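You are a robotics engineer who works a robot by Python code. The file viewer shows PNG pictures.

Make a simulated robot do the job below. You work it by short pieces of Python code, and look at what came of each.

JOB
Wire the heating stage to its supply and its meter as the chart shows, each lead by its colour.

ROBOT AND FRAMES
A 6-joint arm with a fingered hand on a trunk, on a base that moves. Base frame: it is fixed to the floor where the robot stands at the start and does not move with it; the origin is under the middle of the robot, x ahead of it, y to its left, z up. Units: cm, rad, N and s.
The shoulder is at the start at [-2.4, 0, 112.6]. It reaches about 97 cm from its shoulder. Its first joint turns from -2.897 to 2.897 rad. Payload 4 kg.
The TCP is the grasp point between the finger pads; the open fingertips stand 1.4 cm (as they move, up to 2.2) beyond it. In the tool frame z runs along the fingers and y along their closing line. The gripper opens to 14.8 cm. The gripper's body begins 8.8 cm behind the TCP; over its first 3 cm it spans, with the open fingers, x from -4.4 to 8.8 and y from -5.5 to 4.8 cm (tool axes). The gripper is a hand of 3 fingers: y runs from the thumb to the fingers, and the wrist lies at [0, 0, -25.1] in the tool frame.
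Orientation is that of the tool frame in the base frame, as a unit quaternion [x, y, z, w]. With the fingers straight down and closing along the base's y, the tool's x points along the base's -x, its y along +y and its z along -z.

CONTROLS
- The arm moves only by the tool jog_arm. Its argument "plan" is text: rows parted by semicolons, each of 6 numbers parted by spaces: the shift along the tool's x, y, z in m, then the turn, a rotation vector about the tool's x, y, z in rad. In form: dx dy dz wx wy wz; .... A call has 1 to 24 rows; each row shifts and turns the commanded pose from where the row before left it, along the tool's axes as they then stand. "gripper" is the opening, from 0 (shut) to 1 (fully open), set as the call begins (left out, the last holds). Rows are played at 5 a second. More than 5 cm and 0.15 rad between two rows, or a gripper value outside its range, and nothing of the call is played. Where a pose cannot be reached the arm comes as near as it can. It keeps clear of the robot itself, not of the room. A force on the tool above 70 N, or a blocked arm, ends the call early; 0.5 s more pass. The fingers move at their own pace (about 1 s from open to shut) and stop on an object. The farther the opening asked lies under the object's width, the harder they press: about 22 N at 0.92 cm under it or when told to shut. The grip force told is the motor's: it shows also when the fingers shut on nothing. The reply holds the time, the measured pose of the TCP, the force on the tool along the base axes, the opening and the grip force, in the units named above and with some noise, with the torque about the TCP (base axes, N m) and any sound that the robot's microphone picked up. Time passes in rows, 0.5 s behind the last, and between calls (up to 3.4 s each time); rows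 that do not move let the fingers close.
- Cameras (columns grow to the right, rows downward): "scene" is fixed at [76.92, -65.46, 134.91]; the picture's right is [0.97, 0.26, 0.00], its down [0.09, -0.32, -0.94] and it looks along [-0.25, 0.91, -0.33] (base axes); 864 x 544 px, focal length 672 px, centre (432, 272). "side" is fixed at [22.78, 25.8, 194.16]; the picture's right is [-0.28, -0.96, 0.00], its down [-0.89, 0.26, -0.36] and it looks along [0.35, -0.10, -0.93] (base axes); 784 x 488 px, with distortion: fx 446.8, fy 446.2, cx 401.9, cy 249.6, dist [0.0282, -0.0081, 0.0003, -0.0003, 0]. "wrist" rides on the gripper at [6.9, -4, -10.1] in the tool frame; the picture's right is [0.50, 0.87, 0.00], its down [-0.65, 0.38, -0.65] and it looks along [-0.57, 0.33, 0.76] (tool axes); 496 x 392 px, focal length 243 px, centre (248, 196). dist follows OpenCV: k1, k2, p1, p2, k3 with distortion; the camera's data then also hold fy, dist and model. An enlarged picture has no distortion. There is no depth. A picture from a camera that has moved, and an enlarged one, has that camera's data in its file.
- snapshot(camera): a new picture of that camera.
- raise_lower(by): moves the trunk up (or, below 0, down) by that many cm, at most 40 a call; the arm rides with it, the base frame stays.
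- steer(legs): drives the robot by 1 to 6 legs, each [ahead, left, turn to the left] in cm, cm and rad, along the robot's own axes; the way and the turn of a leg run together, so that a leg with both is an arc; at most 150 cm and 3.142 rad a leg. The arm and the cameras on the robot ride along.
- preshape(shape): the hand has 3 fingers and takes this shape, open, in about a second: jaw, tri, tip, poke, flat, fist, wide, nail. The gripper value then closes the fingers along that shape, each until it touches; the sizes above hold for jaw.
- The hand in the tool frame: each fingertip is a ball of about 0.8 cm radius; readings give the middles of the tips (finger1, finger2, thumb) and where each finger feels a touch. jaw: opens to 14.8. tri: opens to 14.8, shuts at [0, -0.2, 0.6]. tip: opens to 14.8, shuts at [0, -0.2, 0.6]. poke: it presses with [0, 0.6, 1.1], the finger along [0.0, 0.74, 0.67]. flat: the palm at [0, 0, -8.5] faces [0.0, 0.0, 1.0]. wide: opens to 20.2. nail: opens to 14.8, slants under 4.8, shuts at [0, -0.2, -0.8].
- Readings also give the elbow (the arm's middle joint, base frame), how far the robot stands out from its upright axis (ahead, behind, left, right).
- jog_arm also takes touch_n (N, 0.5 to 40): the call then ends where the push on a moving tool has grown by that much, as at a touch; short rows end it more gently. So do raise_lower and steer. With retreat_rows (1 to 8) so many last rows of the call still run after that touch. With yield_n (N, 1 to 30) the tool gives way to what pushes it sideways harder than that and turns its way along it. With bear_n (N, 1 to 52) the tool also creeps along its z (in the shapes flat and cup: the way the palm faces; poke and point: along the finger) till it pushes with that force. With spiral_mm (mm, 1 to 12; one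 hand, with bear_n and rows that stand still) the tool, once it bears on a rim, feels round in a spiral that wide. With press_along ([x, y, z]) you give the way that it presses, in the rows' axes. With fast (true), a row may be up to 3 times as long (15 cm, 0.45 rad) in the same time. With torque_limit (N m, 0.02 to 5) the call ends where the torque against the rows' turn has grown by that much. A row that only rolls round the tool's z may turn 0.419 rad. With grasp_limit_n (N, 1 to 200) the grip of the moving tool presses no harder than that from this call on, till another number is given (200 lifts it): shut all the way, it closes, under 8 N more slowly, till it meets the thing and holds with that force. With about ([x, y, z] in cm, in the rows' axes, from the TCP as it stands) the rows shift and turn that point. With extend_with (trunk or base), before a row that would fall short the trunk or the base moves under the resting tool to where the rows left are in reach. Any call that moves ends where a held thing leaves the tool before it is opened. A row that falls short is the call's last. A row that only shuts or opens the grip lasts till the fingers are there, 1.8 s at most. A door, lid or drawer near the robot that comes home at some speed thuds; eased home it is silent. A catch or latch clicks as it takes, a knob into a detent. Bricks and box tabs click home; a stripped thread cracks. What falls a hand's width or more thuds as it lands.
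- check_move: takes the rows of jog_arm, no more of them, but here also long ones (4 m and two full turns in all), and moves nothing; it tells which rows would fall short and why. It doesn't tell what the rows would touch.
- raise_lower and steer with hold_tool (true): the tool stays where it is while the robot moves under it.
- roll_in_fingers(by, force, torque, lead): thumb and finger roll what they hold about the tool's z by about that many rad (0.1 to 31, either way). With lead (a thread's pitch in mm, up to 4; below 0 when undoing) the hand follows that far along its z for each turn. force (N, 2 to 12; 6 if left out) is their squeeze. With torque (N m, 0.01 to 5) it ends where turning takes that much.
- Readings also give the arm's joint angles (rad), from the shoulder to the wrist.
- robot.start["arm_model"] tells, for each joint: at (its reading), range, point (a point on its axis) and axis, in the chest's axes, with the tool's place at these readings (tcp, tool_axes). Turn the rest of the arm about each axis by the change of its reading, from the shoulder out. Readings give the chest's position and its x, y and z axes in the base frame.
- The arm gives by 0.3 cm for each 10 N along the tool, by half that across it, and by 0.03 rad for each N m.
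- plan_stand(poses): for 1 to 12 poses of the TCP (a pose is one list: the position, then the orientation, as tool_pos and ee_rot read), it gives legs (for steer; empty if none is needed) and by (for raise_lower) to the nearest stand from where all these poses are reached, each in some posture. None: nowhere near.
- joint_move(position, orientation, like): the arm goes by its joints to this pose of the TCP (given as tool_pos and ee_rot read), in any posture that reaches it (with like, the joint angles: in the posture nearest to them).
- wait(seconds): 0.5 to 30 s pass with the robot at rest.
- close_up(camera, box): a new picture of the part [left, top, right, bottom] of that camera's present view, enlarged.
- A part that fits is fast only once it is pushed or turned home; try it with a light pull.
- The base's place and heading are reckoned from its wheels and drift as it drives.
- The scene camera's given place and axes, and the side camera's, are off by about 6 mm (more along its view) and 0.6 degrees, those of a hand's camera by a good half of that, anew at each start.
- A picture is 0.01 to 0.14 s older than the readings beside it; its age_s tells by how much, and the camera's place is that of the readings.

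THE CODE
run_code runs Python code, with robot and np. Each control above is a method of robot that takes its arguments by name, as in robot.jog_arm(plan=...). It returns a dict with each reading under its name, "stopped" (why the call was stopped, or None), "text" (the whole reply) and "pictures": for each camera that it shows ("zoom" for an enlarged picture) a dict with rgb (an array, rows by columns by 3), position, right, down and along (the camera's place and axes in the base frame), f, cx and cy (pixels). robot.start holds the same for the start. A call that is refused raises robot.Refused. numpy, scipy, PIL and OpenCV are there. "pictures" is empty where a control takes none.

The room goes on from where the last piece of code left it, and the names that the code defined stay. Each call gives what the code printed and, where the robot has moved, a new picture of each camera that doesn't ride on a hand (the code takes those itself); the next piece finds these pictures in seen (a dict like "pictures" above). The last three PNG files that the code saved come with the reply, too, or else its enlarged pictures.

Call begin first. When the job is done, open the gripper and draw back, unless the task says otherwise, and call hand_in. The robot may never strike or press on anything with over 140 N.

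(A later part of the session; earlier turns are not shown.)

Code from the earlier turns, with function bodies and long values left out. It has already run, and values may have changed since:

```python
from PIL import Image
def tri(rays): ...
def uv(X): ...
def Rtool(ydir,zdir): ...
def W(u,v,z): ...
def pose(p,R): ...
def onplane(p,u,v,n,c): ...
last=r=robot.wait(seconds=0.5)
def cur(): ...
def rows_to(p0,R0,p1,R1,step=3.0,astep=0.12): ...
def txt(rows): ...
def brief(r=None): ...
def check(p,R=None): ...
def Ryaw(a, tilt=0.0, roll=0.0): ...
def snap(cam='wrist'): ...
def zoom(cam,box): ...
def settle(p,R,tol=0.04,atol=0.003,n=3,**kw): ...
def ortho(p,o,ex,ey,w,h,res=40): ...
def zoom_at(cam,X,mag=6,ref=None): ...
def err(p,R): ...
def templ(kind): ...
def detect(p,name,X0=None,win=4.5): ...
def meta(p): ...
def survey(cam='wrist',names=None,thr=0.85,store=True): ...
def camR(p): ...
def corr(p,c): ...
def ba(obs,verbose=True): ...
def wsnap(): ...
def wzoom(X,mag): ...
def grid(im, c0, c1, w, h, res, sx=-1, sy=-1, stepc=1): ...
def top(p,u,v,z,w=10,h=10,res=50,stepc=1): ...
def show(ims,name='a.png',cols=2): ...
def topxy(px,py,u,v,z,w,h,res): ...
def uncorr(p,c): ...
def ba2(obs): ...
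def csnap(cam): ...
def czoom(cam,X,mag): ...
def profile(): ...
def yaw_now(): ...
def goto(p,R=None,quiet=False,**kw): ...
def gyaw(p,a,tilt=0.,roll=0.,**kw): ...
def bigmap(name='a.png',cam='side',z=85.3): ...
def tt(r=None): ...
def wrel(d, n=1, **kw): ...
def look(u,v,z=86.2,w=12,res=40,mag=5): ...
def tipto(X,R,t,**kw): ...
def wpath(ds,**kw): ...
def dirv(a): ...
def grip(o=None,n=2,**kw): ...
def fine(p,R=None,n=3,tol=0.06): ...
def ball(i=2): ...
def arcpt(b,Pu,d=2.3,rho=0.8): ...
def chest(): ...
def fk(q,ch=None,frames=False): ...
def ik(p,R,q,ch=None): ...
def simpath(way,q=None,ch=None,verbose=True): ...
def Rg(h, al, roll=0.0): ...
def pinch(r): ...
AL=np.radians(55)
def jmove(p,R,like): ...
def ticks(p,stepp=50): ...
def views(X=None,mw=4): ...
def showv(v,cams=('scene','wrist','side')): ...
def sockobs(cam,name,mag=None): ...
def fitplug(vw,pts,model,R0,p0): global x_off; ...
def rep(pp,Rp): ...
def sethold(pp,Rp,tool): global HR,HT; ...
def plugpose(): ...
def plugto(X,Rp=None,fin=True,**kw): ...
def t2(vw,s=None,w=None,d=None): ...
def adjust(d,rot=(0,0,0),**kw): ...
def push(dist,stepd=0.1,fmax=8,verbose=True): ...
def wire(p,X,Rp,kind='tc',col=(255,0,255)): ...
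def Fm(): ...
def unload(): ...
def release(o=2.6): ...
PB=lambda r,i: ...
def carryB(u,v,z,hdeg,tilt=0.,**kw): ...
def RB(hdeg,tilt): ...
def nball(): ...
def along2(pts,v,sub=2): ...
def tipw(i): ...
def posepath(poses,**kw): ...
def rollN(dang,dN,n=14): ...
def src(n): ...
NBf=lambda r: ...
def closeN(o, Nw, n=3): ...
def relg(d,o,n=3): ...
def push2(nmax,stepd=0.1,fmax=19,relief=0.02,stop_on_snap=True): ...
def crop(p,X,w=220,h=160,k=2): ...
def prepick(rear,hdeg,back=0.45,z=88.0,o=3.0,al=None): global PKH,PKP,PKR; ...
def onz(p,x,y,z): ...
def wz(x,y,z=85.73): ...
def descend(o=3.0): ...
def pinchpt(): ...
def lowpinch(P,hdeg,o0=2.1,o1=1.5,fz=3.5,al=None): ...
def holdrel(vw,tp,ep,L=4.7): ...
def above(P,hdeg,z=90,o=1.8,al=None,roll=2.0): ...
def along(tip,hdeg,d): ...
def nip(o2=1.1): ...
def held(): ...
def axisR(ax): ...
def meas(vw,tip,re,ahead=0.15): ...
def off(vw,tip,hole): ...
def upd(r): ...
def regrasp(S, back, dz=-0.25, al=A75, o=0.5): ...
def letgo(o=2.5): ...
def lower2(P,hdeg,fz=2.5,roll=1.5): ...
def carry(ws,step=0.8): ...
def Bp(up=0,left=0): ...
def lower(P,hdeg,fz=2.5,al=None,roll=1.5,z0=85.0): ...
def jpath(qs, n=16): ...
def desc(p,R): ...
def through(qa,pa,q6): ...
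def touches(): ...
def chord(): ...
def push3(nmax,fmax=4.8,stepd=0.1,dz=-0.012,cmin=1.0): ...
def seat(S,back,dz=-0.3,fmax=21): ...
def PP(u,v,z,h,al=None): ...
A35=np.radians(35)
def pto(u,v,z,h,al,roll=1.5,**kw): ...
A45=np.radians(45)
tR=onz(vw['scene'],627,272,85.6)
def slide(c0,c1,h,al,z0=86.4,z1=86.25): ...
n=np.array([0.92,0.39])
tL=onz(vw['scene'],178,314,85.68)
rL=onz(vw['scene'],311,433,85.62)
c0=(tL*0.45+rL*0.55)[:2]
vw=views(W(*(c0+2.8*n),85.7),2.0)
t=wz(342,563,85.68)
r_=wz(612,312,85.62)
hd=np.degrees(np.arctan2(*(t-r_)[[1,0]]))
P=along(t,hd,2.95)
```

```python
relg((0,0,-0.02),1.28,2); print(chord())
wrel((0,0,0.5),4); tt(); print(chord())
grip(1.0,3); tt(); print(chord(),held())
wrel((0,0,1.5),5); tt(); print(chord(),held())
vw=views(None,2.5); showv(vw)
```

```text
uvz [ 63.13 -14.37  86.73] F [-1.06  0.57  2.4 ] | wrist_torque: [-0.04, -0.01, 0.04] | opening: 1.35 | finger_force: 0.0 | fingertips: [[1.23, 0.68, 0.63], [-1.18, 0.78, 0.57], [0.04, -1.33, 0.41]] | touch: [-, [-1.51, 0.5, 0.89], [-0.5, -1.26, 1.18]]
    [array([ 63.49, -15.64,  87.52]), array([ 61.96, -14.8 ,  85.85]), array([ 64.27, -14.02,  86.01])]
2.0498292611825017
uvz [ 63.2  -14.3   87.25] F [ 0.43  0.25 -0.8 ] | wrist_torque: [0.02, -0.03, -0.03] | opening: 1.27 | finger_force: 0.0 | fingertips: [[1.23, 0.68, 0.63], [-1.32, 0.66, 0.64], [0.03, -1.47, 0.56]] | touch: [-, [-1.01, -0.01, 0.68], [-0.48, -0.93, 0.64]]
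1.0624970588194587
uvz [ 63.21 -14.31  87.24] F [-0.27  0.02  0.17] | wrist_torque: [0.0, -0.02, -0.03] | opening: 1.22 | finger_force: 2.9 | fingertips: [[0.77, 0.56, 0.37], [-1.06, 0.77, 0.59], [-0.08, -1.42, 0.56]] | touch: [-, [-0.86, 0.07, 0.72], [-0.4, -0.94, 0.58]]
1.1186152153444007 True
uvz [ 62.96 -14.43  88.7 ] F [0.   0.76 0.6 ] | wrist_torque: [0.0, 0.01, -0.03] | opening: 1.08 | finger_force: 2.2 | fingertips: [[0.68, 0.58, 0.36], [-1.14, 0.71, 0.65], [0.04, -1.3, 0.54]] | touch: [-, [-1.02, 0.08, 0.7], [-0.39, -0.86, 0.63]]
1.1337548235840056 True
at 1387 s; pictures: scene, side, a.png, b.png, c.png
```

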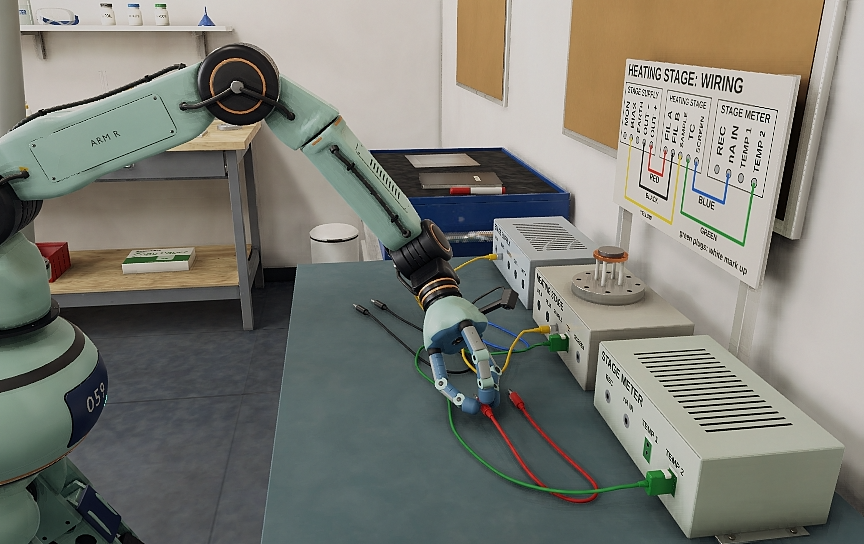

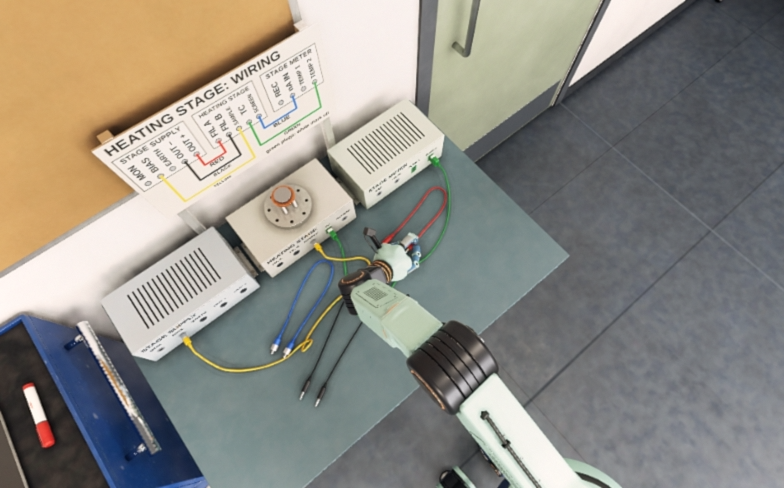

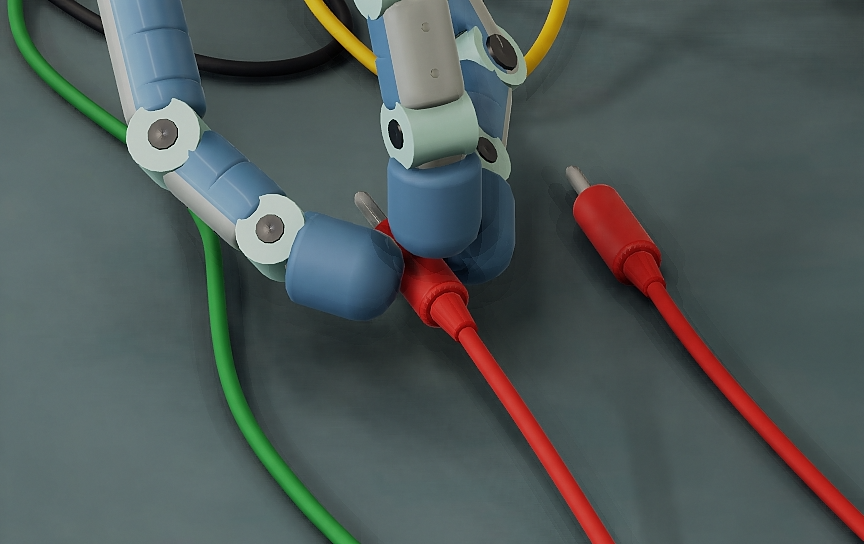

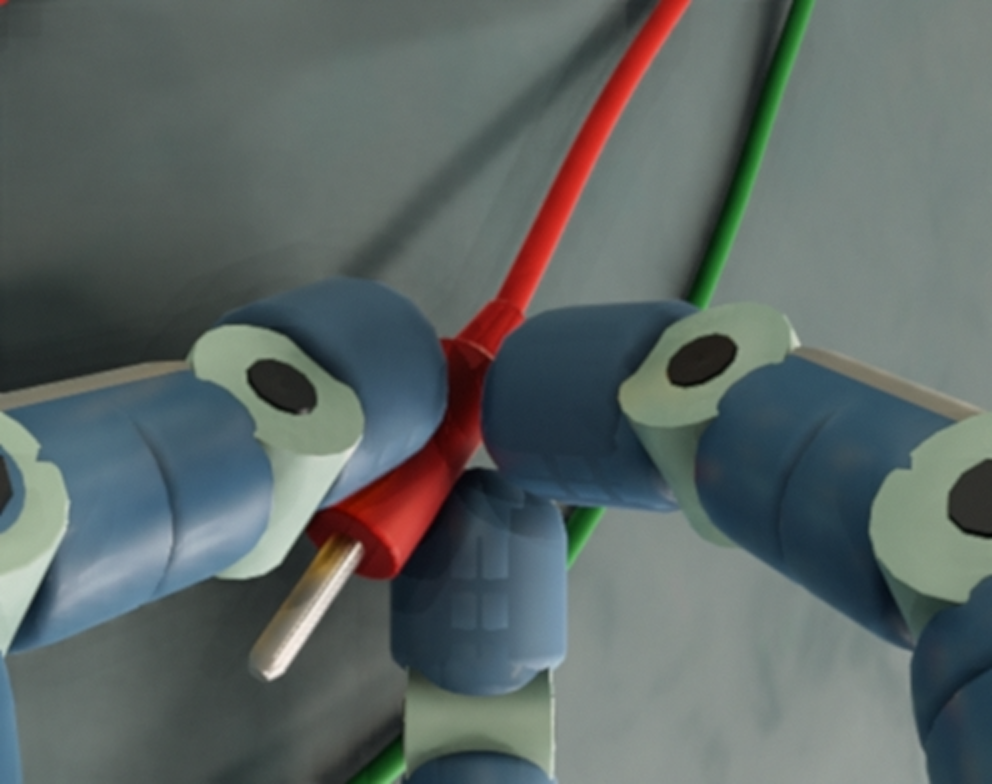

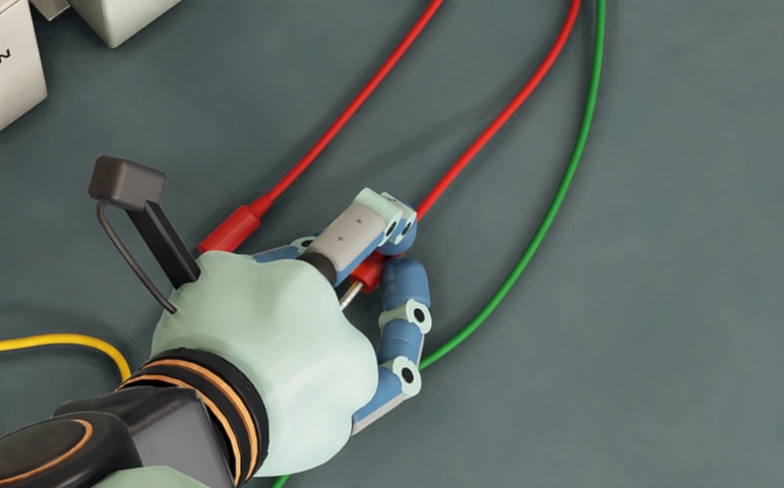

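```python
def pcarry(pts,al=None,step=0.6):
    al=AL if al is None else al; pt=pinchpt()
    return carry([(W(u,v,z)-Rg(np.radians(h),al,np.radians(1.5))@pt,Rg(np.radians(h),al,np.radians(1.5))) for u,v,z,h in pts],step=step)
ok=pcarry([(59,-12.5,88.3,-72),(53,-9,88.0,-68),(45.5,-4.5,87.0,-66)])
if ok:
    p,R=cur(); wrel((0,0,-0.9),6,touch_n=2.5); tt()
    grip(2.1,3); wrel((0,0,3.5),5); tt()
bigmap('a.png')
```

```text
uvz [ 59.06 -12.25  89.08] F [0.29 0.42 0.1 ] | wrist_torque: [-0.04, -0.01, 0.02] | opening: 1.09 | finger_force: 1.7 | fingertips: [[0.9, 0.48, 0.52], [-1.14, 0.71, 0.65], [-0.04, -1.36, 0.52]] | touch: [-, [-1.06, -0.04, 0.75], [-0.46, -0.93, 0.73]]
uvz [52.95 -8.97 89.01] F [-0.01  0.22 -0.2 ] | wrist_torque: [0.01, -0.02, 0.02] | opening: 1.11 | finger_force: 2.3 | fingertips: [[0.81, 0.4, 0.4], [-1.15, 0.65, 0.56], [-0.04, -1.36, 0.52]] | touch: [-, [-1.02, -0.02, 0.7], [-0.49, -0.94, 0.68]]
uvz [45.35 -4.19 87.78] F [ 1.02  0.1  -0.8 ] | wrist_torque: [0.04, 0.03, 0.0] | opening: 1.11 | finger_force: 2.1 | fingertips: [[0.81, 0.4, 0.4], [-1.15, 0.65, 0.56], [-0.01, -1.27, 0.57]] | touch: [-, [-1.02, -0.04, 0.73], [-0.5, -0.9, 0.73]]
uvz [45.42 -4.3  86.79] F [ 1.26 -0.11  1.4 ] | wrist_torque: [0.04, -0.01, 0.02] | opening: 1.12 | finger_force: 2.4 | fingertips: [[0.81, 0.4, 0.4], [-1.15, 0.65, 0.56], [-0.01, -1.27, 0.57]] | touch: [-, [-0.85, 0.12, 0.7], [-0.33, -0.9, 0.69]]
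uvz [45.48 -4.31 90.19] F [ 0.47 -0.42  0.5 ] | wrist_torque: [-0.01, 0.02, -0.03] | opening: 1.95 | finger_force: 0.0 | fingertips: [[1.57, 0.87, 0.59], [-1.57, 1.07, 0.7], [0.03, -1.86, 0.62]]
at 1400 s; pictures: scene, side, a.png
```

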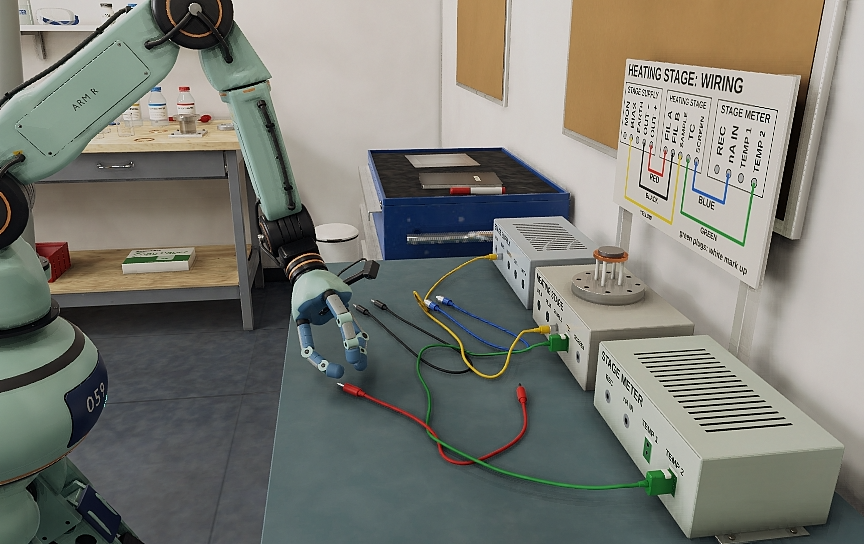

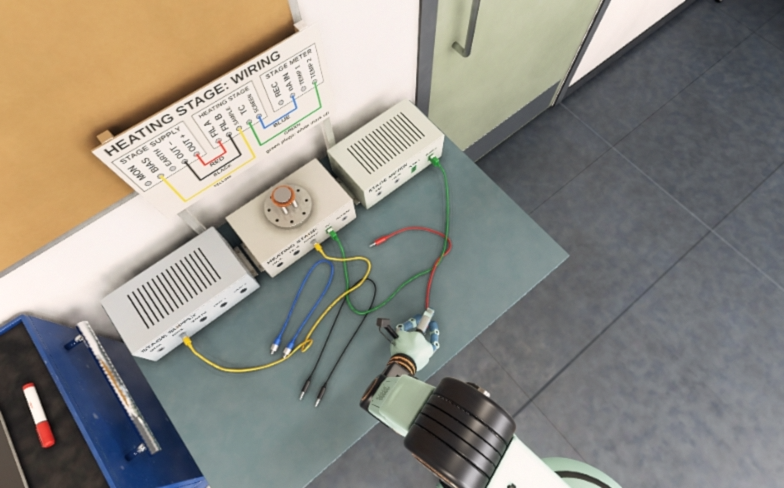

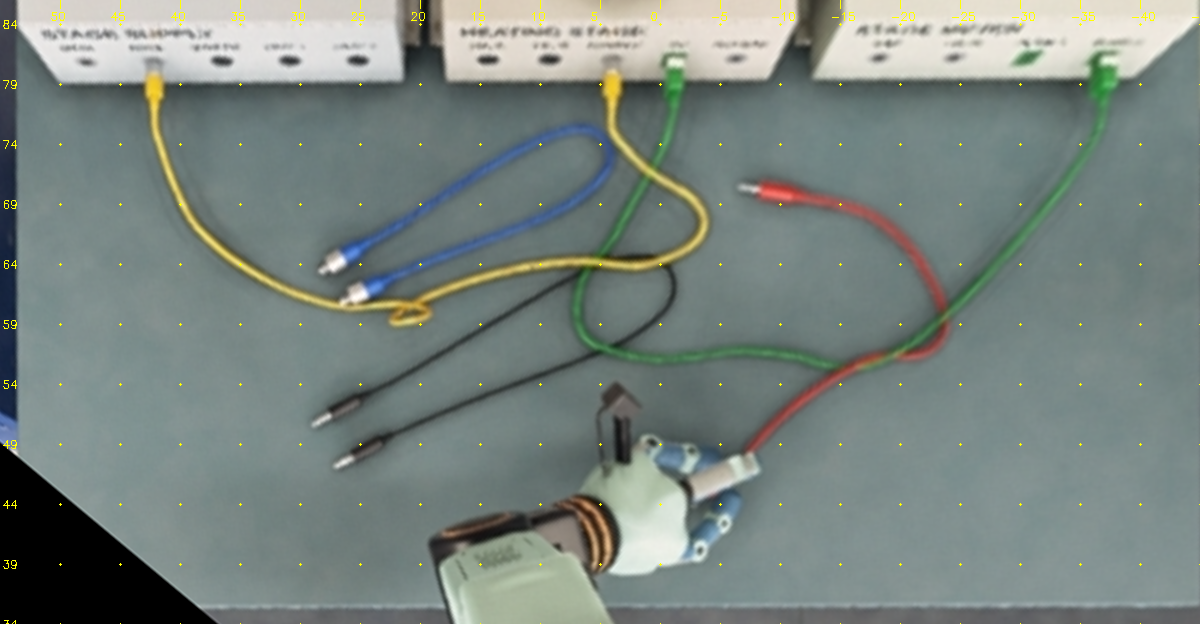

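```python
ws=[PP(50,-4,102,-50),PP(55,-6,104,0),PP(56,-8,104,50)]
q,ok=simpath(ws)
if ok:
    for p,R in ws: goto(p,R,step=2.5,astep=0.1,quiet=True); tt()
    r=upd(robot.steer(legs=[[10,0,0]])); print(r['text'])
    for nm,P,h in (('redR',(70,-10.5),83),('stage',(51,-2),105),('blueA',along((63.35,28.4),119.5,3.15),119.5)):
        print(nm); simpath([PP(*P,100,h-30),PP(*P,95,h),PP(*P,85.8,h)])
```

```text
[ 50.01  -4.01 103.03] q [-0.24  0.32  2.19  1.5  -0.85  0.41] maxstep 0.08 min|q6| 0.85 
[ 55.01  -6.   105.03] q [ 0.24  0.23  2.26 -0.5  -0.47  1.38] maxstep 0.27 min|q6| 0.46 
[ 56.01  -7.99 105.03] q [ 0.54  0.52  1.74 -1.89 -1.09  1.95] maxstep 0.24 min|q6| 0.51 
uvz [ 50.46  -3.97 103.08] F [0.2  0.46 0.7 ] | wrist_torque: [0.0, 0.0, 0.01] | opening: 1.95 | finger_force: 0.0 | fingertips: [[1.57, 0.87, 0.59], [-1.57, 1.07, 0.7], [0.03, -1.86, 0.62]]
uvz [ 54.55  -6.11 105.09] F [-0.39 -0.92 -0.5 ] | wrist_torque: [-0.02, 0.02, 0.02] | opening: 1.95 | finger_force: 0.1 | fingertips: [[1.52, 0.9, 0.57], [-1.57, 1.07, 0.7], [0.03, -1.86, 0.62]]
uvz [ 56.01  -7.91 104.86] F [ 1.29 -0.55  0.6 ] | wrist_torque: [-0.02, -0.01, 0.03] | opening: 1.95 | finger_force: 0.1 | fingertips: [[1.52, 0.9, 0.57], [-1.57, 1.07, 0.7], [0.03, -1.86, 0.62]]
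t: 1406.9
tool_pos: [64.0, 18.88, 104.93]
ee_rot: [0.55, 0.697, 0.427, -0.173]
force: [0.2, -0.5, -0.4]
wrist_torque: [-0.02, 0.02, 0.0]
opening: 1.95
finger_force: 0.1
shape: jaw
fingertips: [[1.52, 0.9, 0.57], [-1.57, 1.07, 0.7], [0.03, -1.86, 0.62]]
joint angles: [0.543, 0.527, 0.0, 1.738, -1.89, -1.094, 1.953]
elbow: [31.34, 4.18, 141.14]
trunk travel left (down, up): [-28.4, 3.3]
robot x, y, heading: [8.53, 7.07, 0.407]
stands out: [58.5, 27.0, 33.4, 32.0]
chest position: [3.73, 4.76, 113.87]
chest axes: [[0.914, 0.3868, -0.1225], [-0.3897, 0.9209, 0.0], [0.1128, 0.0477, 0.9925]]
redR
[ 70.01 -10.49 101.03] q [ 0.54  0.71  1.51 -1.93 -1.14  1.98] maxstep 0.08 min|q6| 1.11 
[ 70.   -10.49  96.03] q [ 0.51  1.08  0.89 -2.23 -1.59  1.97] maxstep 0.13 min|q6| 1.21 
[ 70.   -10.49  86.83] q [ 0.5   1.26  0.8  -2.23 -1.53  1.9 ] maxstep 0.05 min|q6| 1.53 
stage
[ 51.    -1.99 101.03] q [ 0.58  0.47  2.02 -2.12 -1.26  1.57] maxstep 0.05 min|q6| 1.13 
[51.   -1.99 96.03] q [ 0.47  0.72  1.67 -2.44 -1.47  1.48] maxstep 0.06 min|q6| 1.29 
[51.   -1.99 86.83] q [ 0.46  0.92  1.61 -2.42 -1.36  1.39] maxstep 0.05 min|q6| 1.36 
blueA
[ 64.9   25.67 101.03] q [-0.05  0.67  1.56 -2.01 -1.12  1.95] maxstep 0.04 min|q6| 1.10 
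[64.9  25.67 96.03] q [-0.08  1.02  0.99 -2.32 -1.56  1.92] maxstep 0.11 min|q6| 1.19 
[64.9  25.67 86.83] q [-0.08  1.19  0.91 -2.31 -1.5   1.85] maxstep 0.05 min|q6| 1.50
at 1407 s; pictures: scene, side
```

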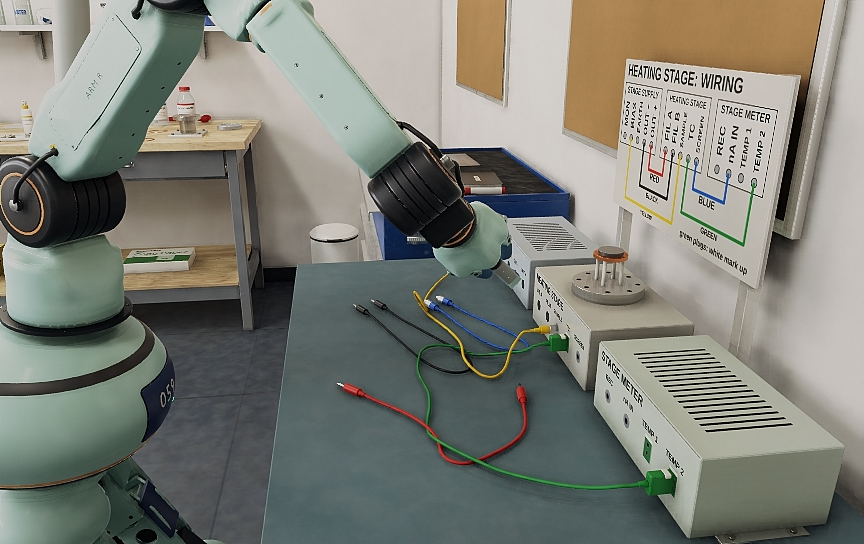

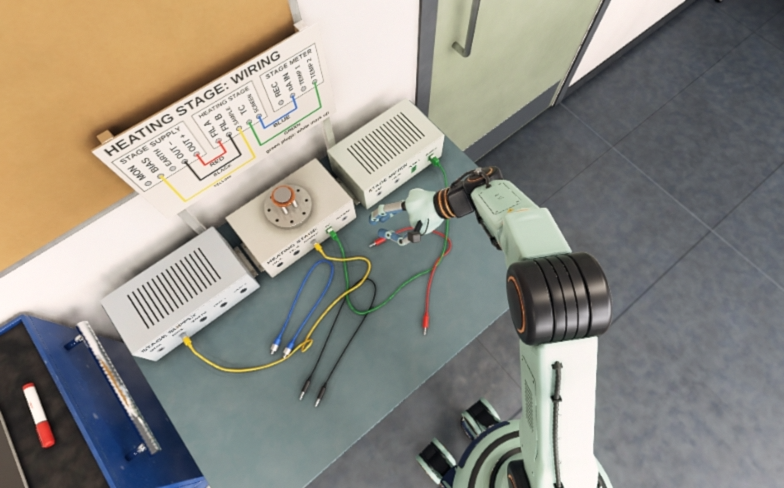

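```python
pz=czoom('side',W(70,-9,85.7),6)
Image.fromarray(top(pz,70,-9,85.7,12,8,60)).save('d.png')
sc=czoom('scene',W(70,-9,85.7),6)
show([top(pz,70,-9,85.7,12,8,60),top(sc,70,-9,85.7,12,8,60)],'a.png')
```

```text
at 1407 s; pictures: d.png, a.png
```

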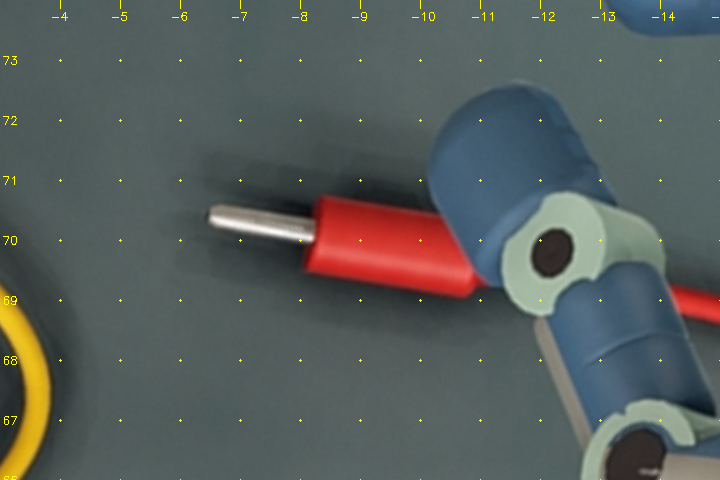

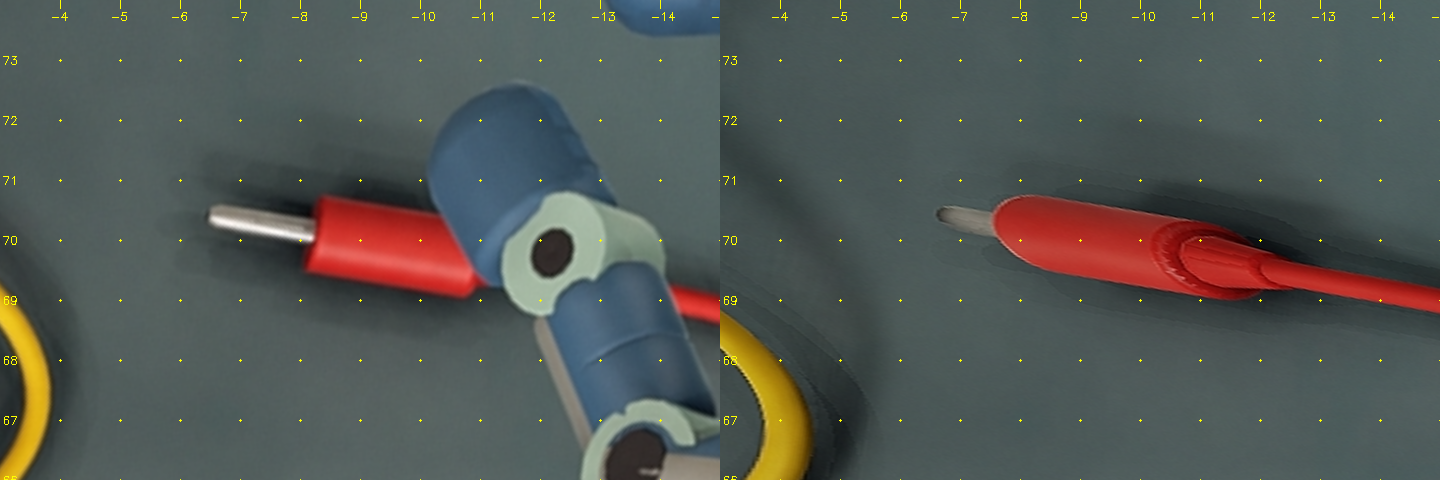

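```python
P=along((70.45,-6.5),81,3.75); print(P)
goto(*PP(*P,99,81),step=2,astep=0.08,quiet=True)
above(P,81,z=88.5)
vw=views(W(*P,85.7),2.5); showv(vw)
```

```text
[ 69.86 -10.2 ]
[ 70.   -10.18  94.48] q [ 0.51  1.09  0.91 -2.22 -1.56  1.99] maxstep 0.06 min|q6| 1.56 
[ 70.   -10.18  89.48] q [ 0.5   1.19  0.87 -2.22 -1.52  1.95] maxstep 0.05 min|q6| 1.52 
[ 70.   -10.18  86.78] q [ 0.5   1.25  0.83 -2.22 -1.51  1.94] maxstep 0.03 min|q6| 1.51 
uvz [ 70.1  -10.32  89.73] F [-1.5   0.32 -0.2 ] | wrist_torque: [0.01, 0.01, 0.01] | opening: 1.81 | finger_force: 0.1 | fingertips: [[1.5, 0.9, 0.55], [-1.39, 0.8, 0.47], [0.05, -1.8, 0.58]]
at 1414 s; pictures: scene, side, a.png, b.png, c.png
```

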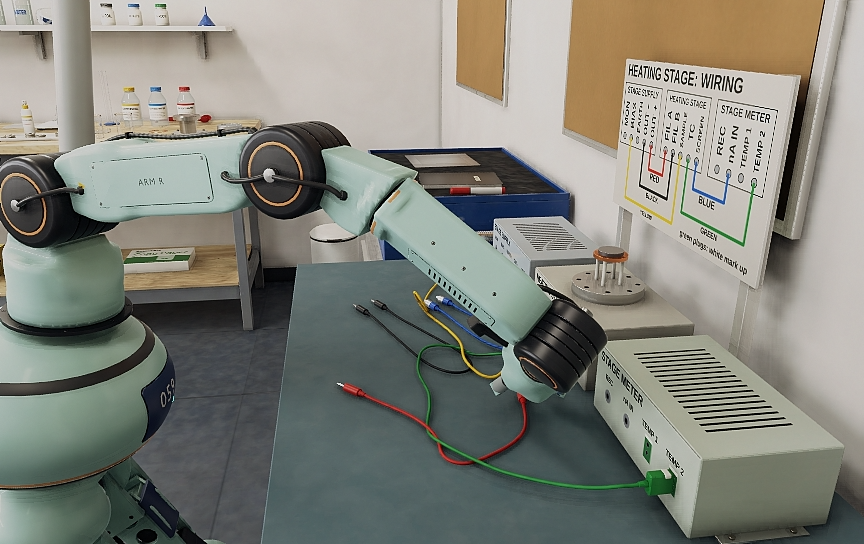

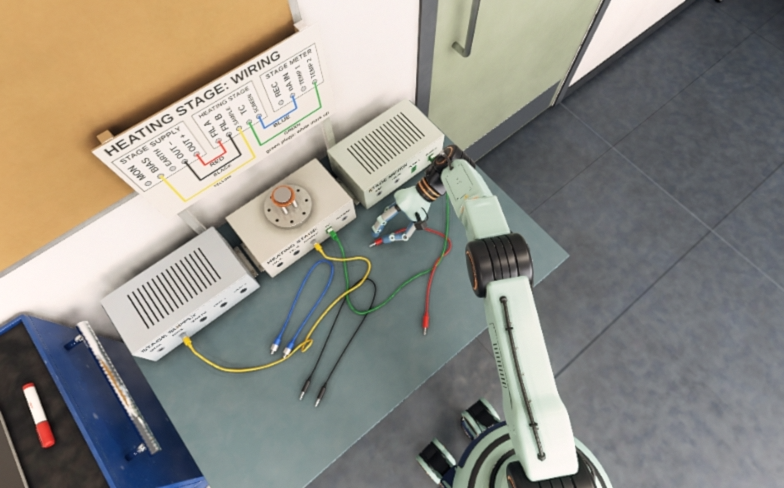

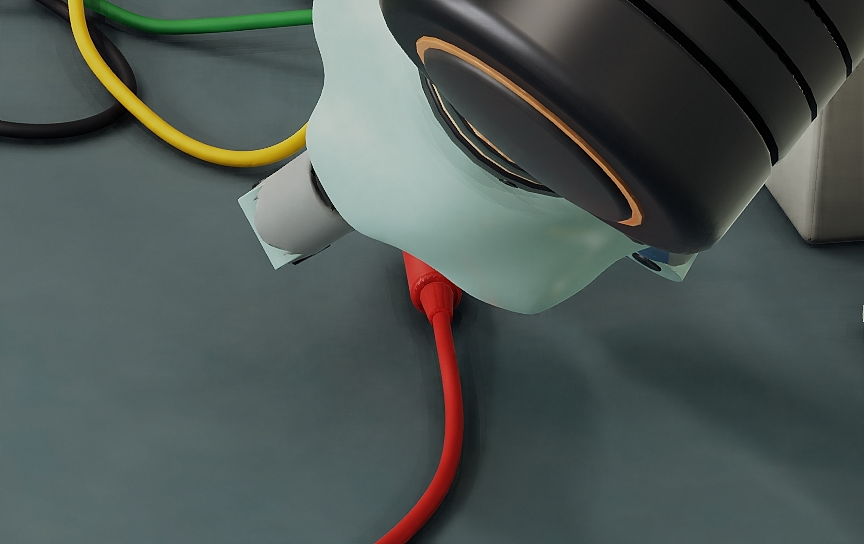

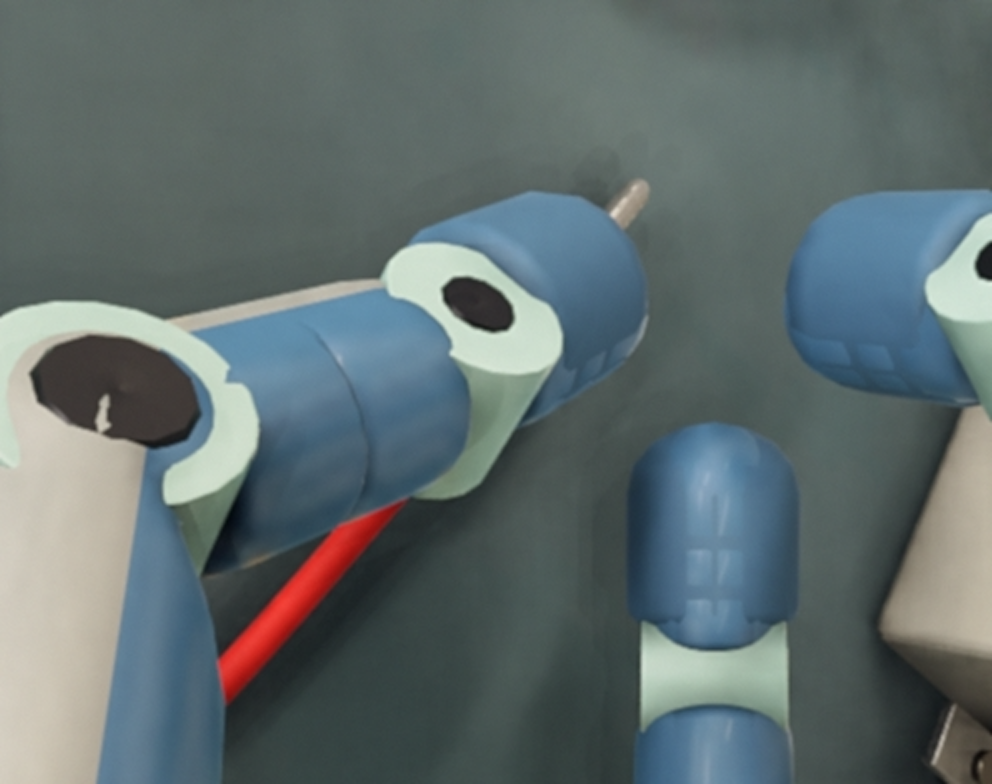

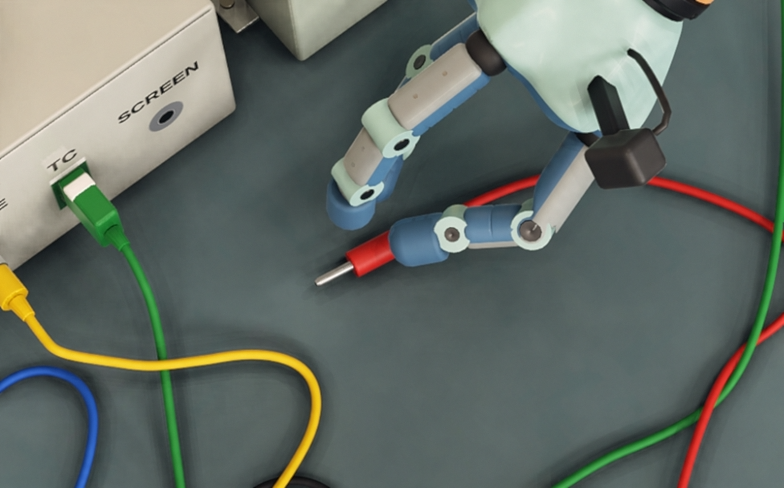

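```python
t=wz(640,187,85.68); print(t, wz(380,520,85.35))
P=along(t,81,3.75); print(P)
lower(P,81)
def nipb(o1=1.3,o2=0.95):
    relg((0,0,-0.14),o1,2); print('chord',chord())
    wrel((0,0,0.5),4); print('chord',chord(),last['finger_force'])
    grip(o2,3); tt(); print('chord',chord(),held())
nipb()
wrel((0,0,1.5),5); tt(); print(chord(),held())
vw=views(None,2.5); showv(vw)
```

```text
[70.24 -6.43 85.68] [ 69.53 -12.29  85.35]
[ 69.65 -10.13]
at [array([69.97, -8.62, 88.2 ]), array([ 71.01, -10.33,  86.11]), array([68.08, -9.81, 86.1 ])]
uvz [ 69.73 -10.28  86.83] F [-0.2  -0.    2.89] | wrist_torque: [-0.01, 0.02, 0.02] | opening: 1.59 | finger_force: 0.0 | fingertips: [[1.5, 0.9, 0.55], [-1.38, 0.82, 0.52], [-0.02, -1.57, 0.56]] | touch: [-, [-2.11, 0.83, 1.18], [-0.43, -1.8, 1.44]]
down [array([70.02, -8.86, 87.95]), array([ 71.08, -10.52,  85.85]), array([ 68.36, -10.07,  85.89])]
uvz [ 69.62 -10.29  86.66] F [ 0.01 -0.22  2.1 ] | wrist_torque: [0.01, 0.02, -0.01] | opening: 1.35 | finger_force: 1.7 | fingertips: [[0.94, 0.48, 0.42], [-1.06, 0.73, 0.52], [0.02, -1.36, 0.52]] | touch: [-, [-0.92, 0.15, 0.56], [-0.43, -0.97, 0.74]]
    [array([69.74, -9.35, 87.28]), array([ 70.76, -10.37,  85.87]), array([ 68.43, -10.06,  85.86])]
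chord 1.2356779515715248
chord 1.2184416276539471 0.1
uvz [ 69.73 -10.12  87.04] F [-0.11 -0.29  0.02] | wrist_torque: [0.0, -0.01, -0.01] | opening: 1.27 | finger_force: 4.1 | fingertips: [[0.8, 0.41, 0.34], [-0.98, 0.7, 0.5], [-0.05, -1.29, 0.53]] | touch: [-, [-0.94, 0.06, 0.63], [-0.42, -1.01, 0.68]]
chord 1.1907140714714008 True
uvz [ 69.85 -10.12  88.68] F [-0.88 -0.27 -0.2 ] | wrist_torque: [0.03, -0.03, 0.0] | opening: 1.11 | finger_force: 2.8 | fingertips: [[0.73, 0.5, 0.29], [-1.07, 0.8, 0.44], [-0.03, -1.29, 0.59]] | touch: [-, [-0.88, 0.15, 0.73], [-0.38, -0.94, 0.66]]
1.2012493496356198 True
at 1429 s; pictures: scene, side, a.png, b.png, c.png
```

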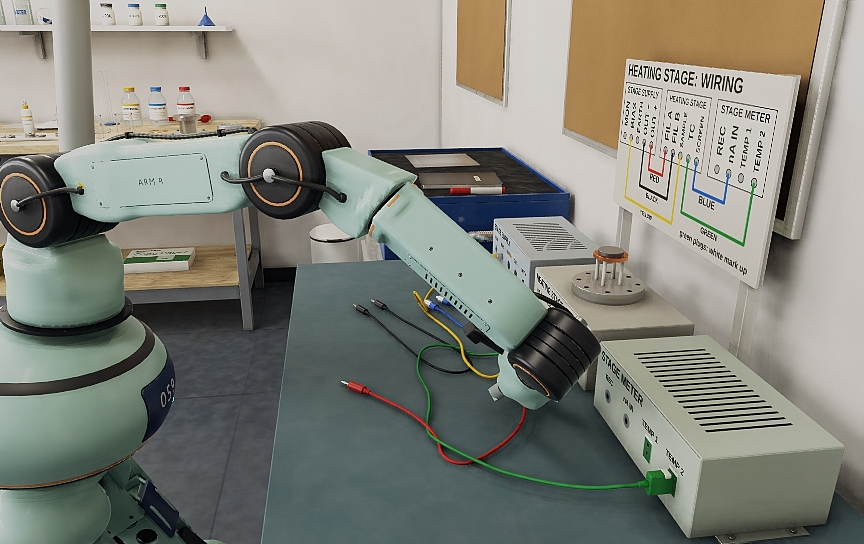

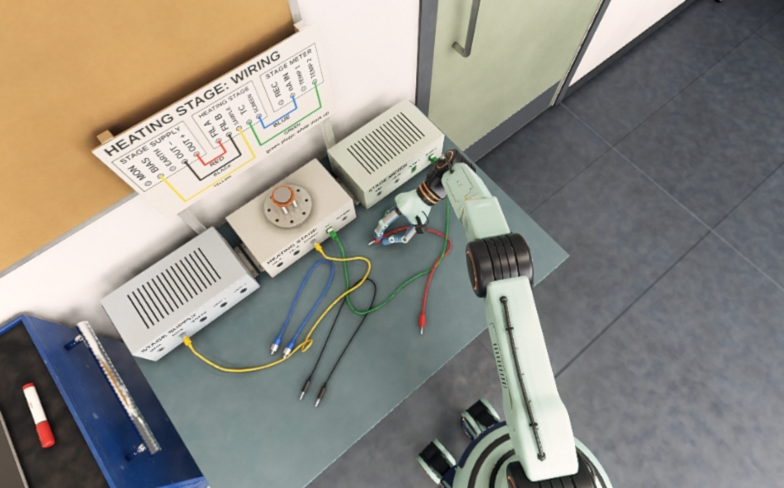

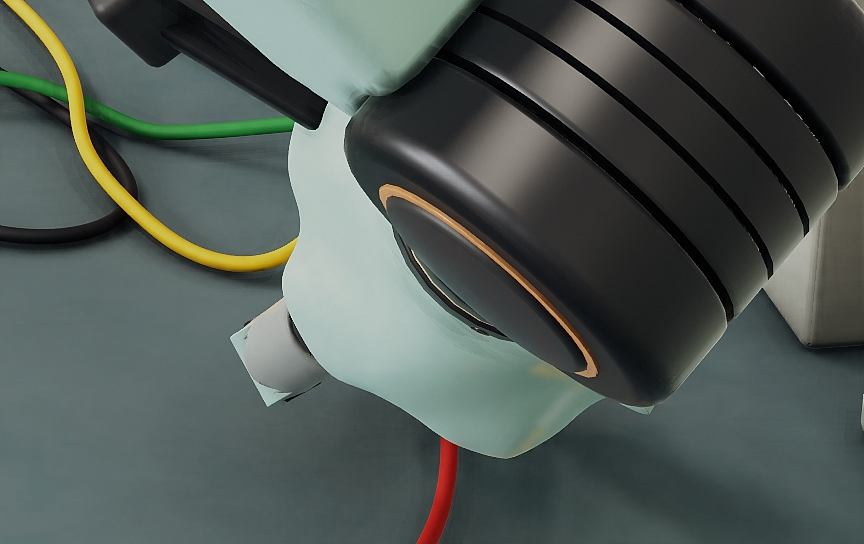

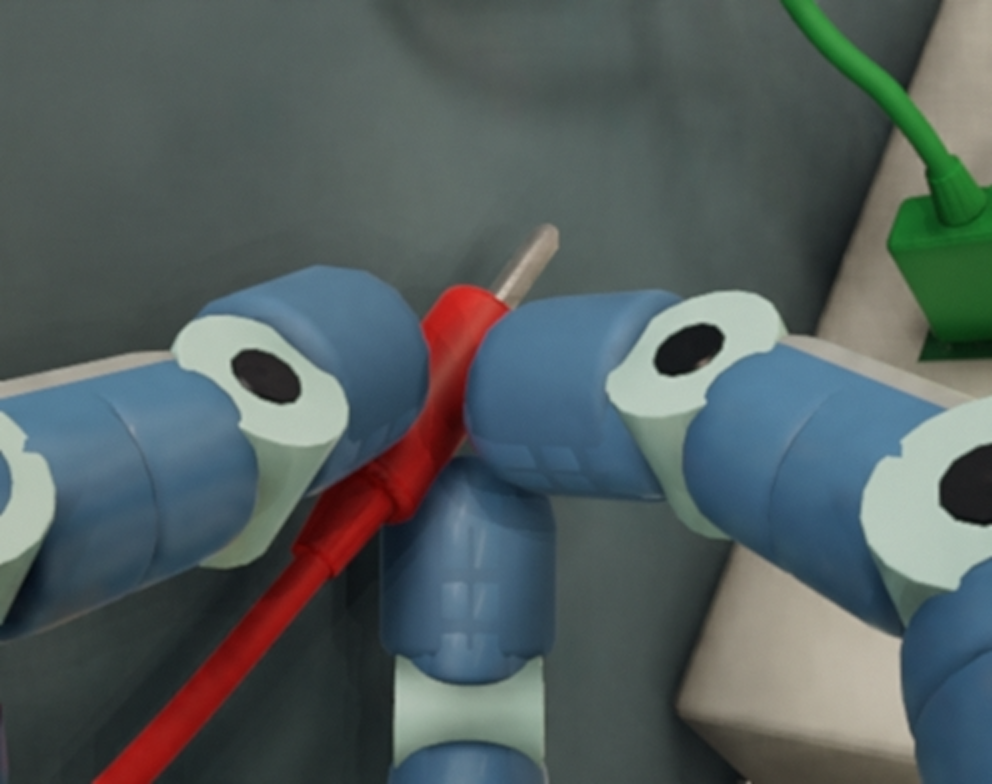

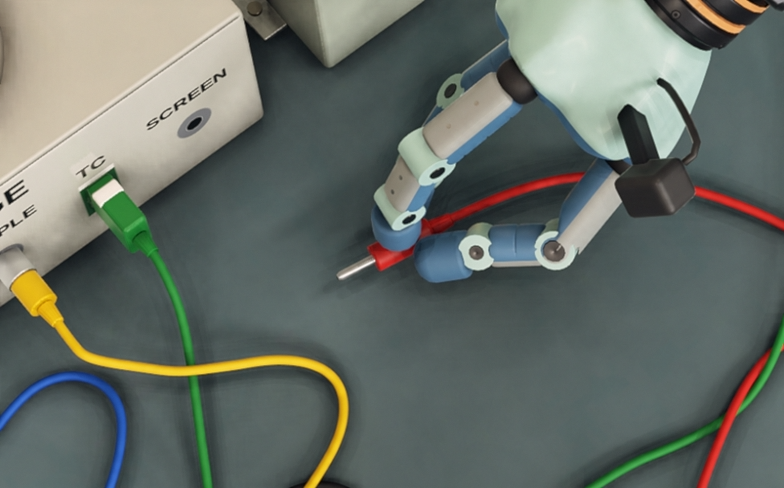

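```python
q,ok=simpath([PP(62,-9,88.5,92),PP(54,-4,88.3,104),PP(50.8,4,87,102)])
ok=ok and pcarry([(62,-9,88.4,92),(54,-4,88.3,104),(50.8,4,87,102)])
if ok:
    wrel((0,0,-0.95),6,touch_n=2.5); tt()
    grip(2.1,3); wrel((0,0,3.5),5); tt()
    wrel((0,0,8),5)
bigmap('a.png')
```

```text
[62.   -8.99 89.53] q [ 0.52  1.05  1.18 -2.33 -1.52  1.68] maxstep 0.10 min|q6| 1.51 
[54.   -3.99 89.33] q [ 0.47  0.92  1.49 -2.43 -1.45  1.47] maxstep 0.08 min|q6| 1.45 
[50.8   4.01 88.03] q [ 0.37  0.83  1.76 -2.3  -1.26  1.4 ] maxstep 0.08 min|q6| 1.26 
uvz [61.92 -9.08 89.12] F [-0.1   0.26  0.1 ] | wrist_torque: [0.04, -0.01, 0.01] | opening: 1.24 | finger_force: 3.5 | fingertips: [[0.8, 0.55, 0.32], [-1.17, 0.7, 0.5], [-0.04, -1.29, 0.53]] | touch: [-, [-1.03, 0.06, 0.78], [-0.43, -0.89, 0.72]]
uvz [53.78 -4.   89.18] F [ 0.31 -0.79 -0.1 ] | wrist_torque: [-0.02, 0.03, 0.0] | opening: 1.16 | finger_force: 2.8 | fingertips: [[0.81, 0.47, 0.4], [-1.0, 0.59, 0.51], [-0.08, -1.48, 0.66]] | touch: [-, [-0.95, 0.08, 0.65], [-0.41, -0.9, 0.66]]
uvz [50.89  3.91 87.82] F [ 0.28 -0.12 -0.7 ] | wrist_torque: [-0.02, 0.01, 0.03] | opening: 1.13 | finger_force: 3.1 | fingertips: [[0.81, 0.47, 0.4], [-1.14, 0.59, 0.48], [0.02, -1.33, 0.55]] | touch: [-, [-0.97, 0.02, 0.7], [-0.54, -0.89, 0.69]]
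uvz [51.02  3.8  86.88] F [-0.53 -0.21  2.2 ] | wrist_torque: [0.02, 0.0, -0.02] | opening: 1.13 | finger_force: 3.0 | fingertips: [[0.81, 0.47, 0.4], [-0.98, 0.74, 0.54], [0.02, -1.33, 0.55]] | touch: [-, [-0.93, 0.17, 0.7], [-0.34, -0.97, 0.8]]
uvz [50.87  3.8  90.32] F [-0.33 -0.51 -0.6 ] | wrist_torque: [-0.05, -0.01, -0.01] | opening: 2.13 | finger_force: 0.1 | fingertips: [[1.63, 0.86, 0.51], [-1.57, 0.95, 0.6], [-0.05, -1.94, 0.64]]
at 1445 s; pictures: scene, side, a.png
```

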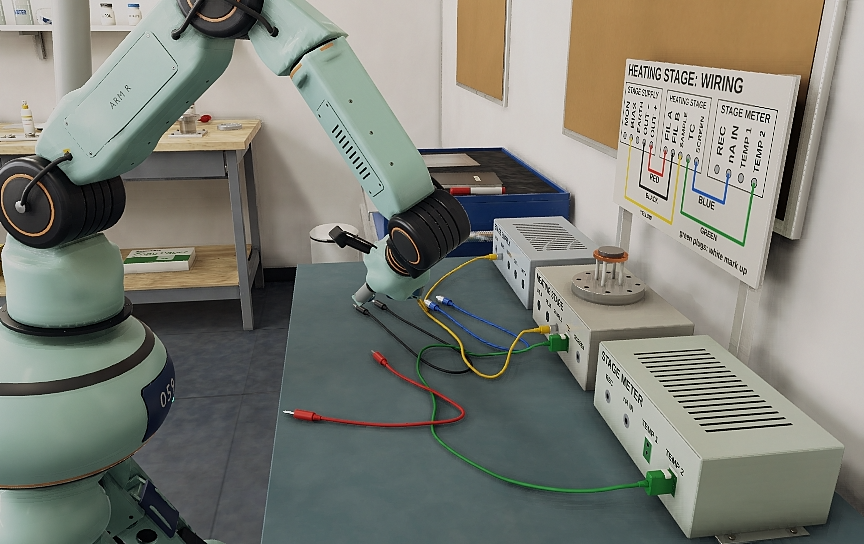

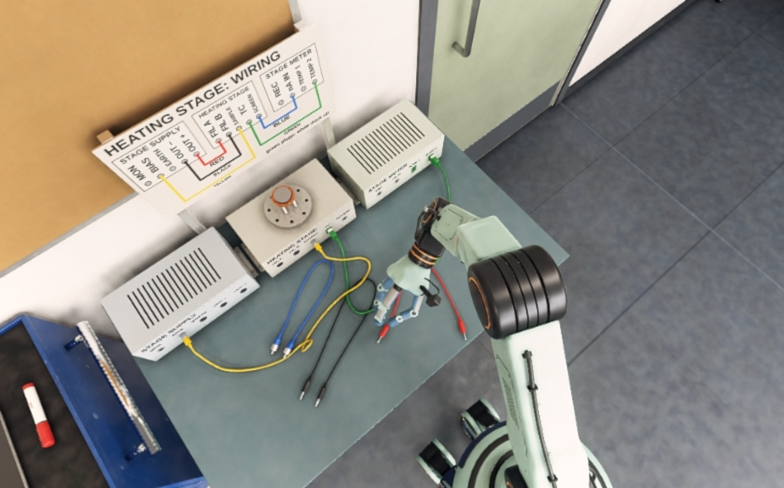

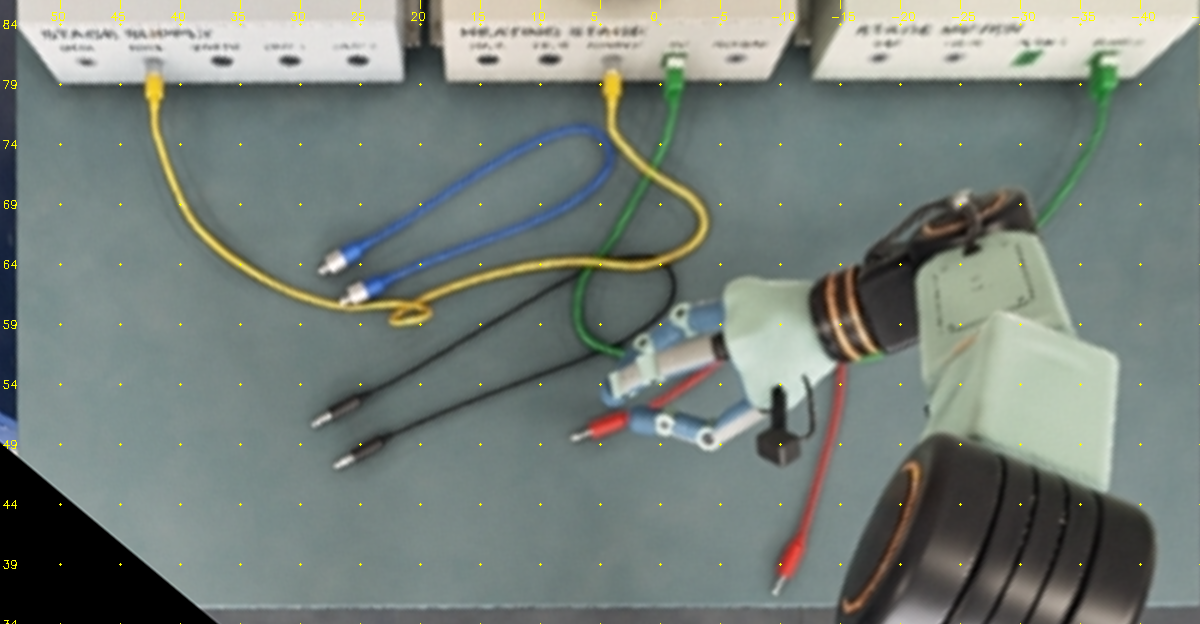

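```python
ws=[PP(58,0,104,60),PP(64,-4,105,10),PP(63,-8,103,-22)]
q,ok=simpath(ws)
if ok:
    for p,R in ws: goto(p,R,step=2.5,astep=0.1,quiet=True); tt()
    r=upd(robot.steer(legs=[[-16,0,0]])); tt(); print(r['text'].split('robot x')[1][:40])
    simpath([PP(39,-11,95,-23),PP(39,-11,85.8,-23),PP(42,-5,88,-45),PP(45,14,87,-72)])
pz=czoom('side',W(40,-11,85.7),6); sc=czoom('scene',W(40,-11,85.7),6)
show([top(pz,40,-11,85.7,10,12,60),top(sc,40,-11,85.7,10,12,60)],'a.png')
```

```text
[ 58.01   0.01 105.03] q [ 0.49  0.38  2.01 -1.9  -1.12  1.78] maxstep 0.06 min|q6| 1.12 
[ 64.01  -4.   106.03] q [ 0.29  0.21  2.26 -0.87 -0.53  1.59] maxstep 0.16 min|q6| 0.53 
[ 63.01  -8.   104.03] q [ 0.09  0.23  2.31  0.49 -0.51  0.79] maxstep 0.24 min|q6| 0.46 
uvz [ 58.14   0.14 105.13] F [ 0.93  0.9  -0.4 ] | wrist_torque: [-0.01, 0.01, -0.02] | opening: 2.13 | finger_force: 0.2 | fingertips: [[1.63, 0.86, 0.51], [-1.57, 0.95, 0.6], [-0.05, -1.94, 0.64]]
uvz [ 63.96  -4.13 105.98] F [ 0.32 -0.03  0.6 ] | wrist_torque: [-0.01, -0.01, -0.02] | opening: 2.13 | finger_force: 0.0 | fingertips: [[1.63, 0.86, 0.51], [-1.57, 0.95, 0.6], [-0.05, -1.94, 0.64]]
uvz [ 62.92  -7.98 104.04] F [ 0.18 -0.08  0.2 ] | wrist_torque: [0.02, 0.0, 0.03] | opening: 2.13 | finger_force: 0.1 | fingertips: [[1.63, 0.86, 0.51], [-1.57, 0.95, 0.6], [-0.05, -1.94, 0.64]]
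uvz [ 46.81  -7.8  104.07] F [0.3 0.2 0.1] | wrist_torque: [-0.01, 0.01, 0.02] | opening: 2.13 | finger_force: 0.1 | fingertips: [[1.63, 0.86, 0.51], [-1.57, 0.95, 0.6], [-0.05, -1.94, 0.64]]
, y, heading: [-5.96, 0.41, 0.4]
stands 
[ 39.01 -11.    96.03] q [ 0.2   0.38  2.54  0.19 -0.86  1.05] maxstep 0.08 min|q6| 0.59 
[ 39.01 -11.    86.83] q [ 0.2   0.71  2.47  0.17 -1.11  1.11] maxstep 0.08 min|q6| 0.93 
[42.01 -5.01 89.03] q [-0.18  0.66  2.28  1.02 -0.93  0.94] maxstep 0.22 min|q6| 0.93 
[45.   13.99 88.03] q [-0.58  0.92  1.56  2.07 -1.23  0.49] maxstep 0.15 min|q6| 0.93
at 1453 s; pictures: scene, side, a.png
```

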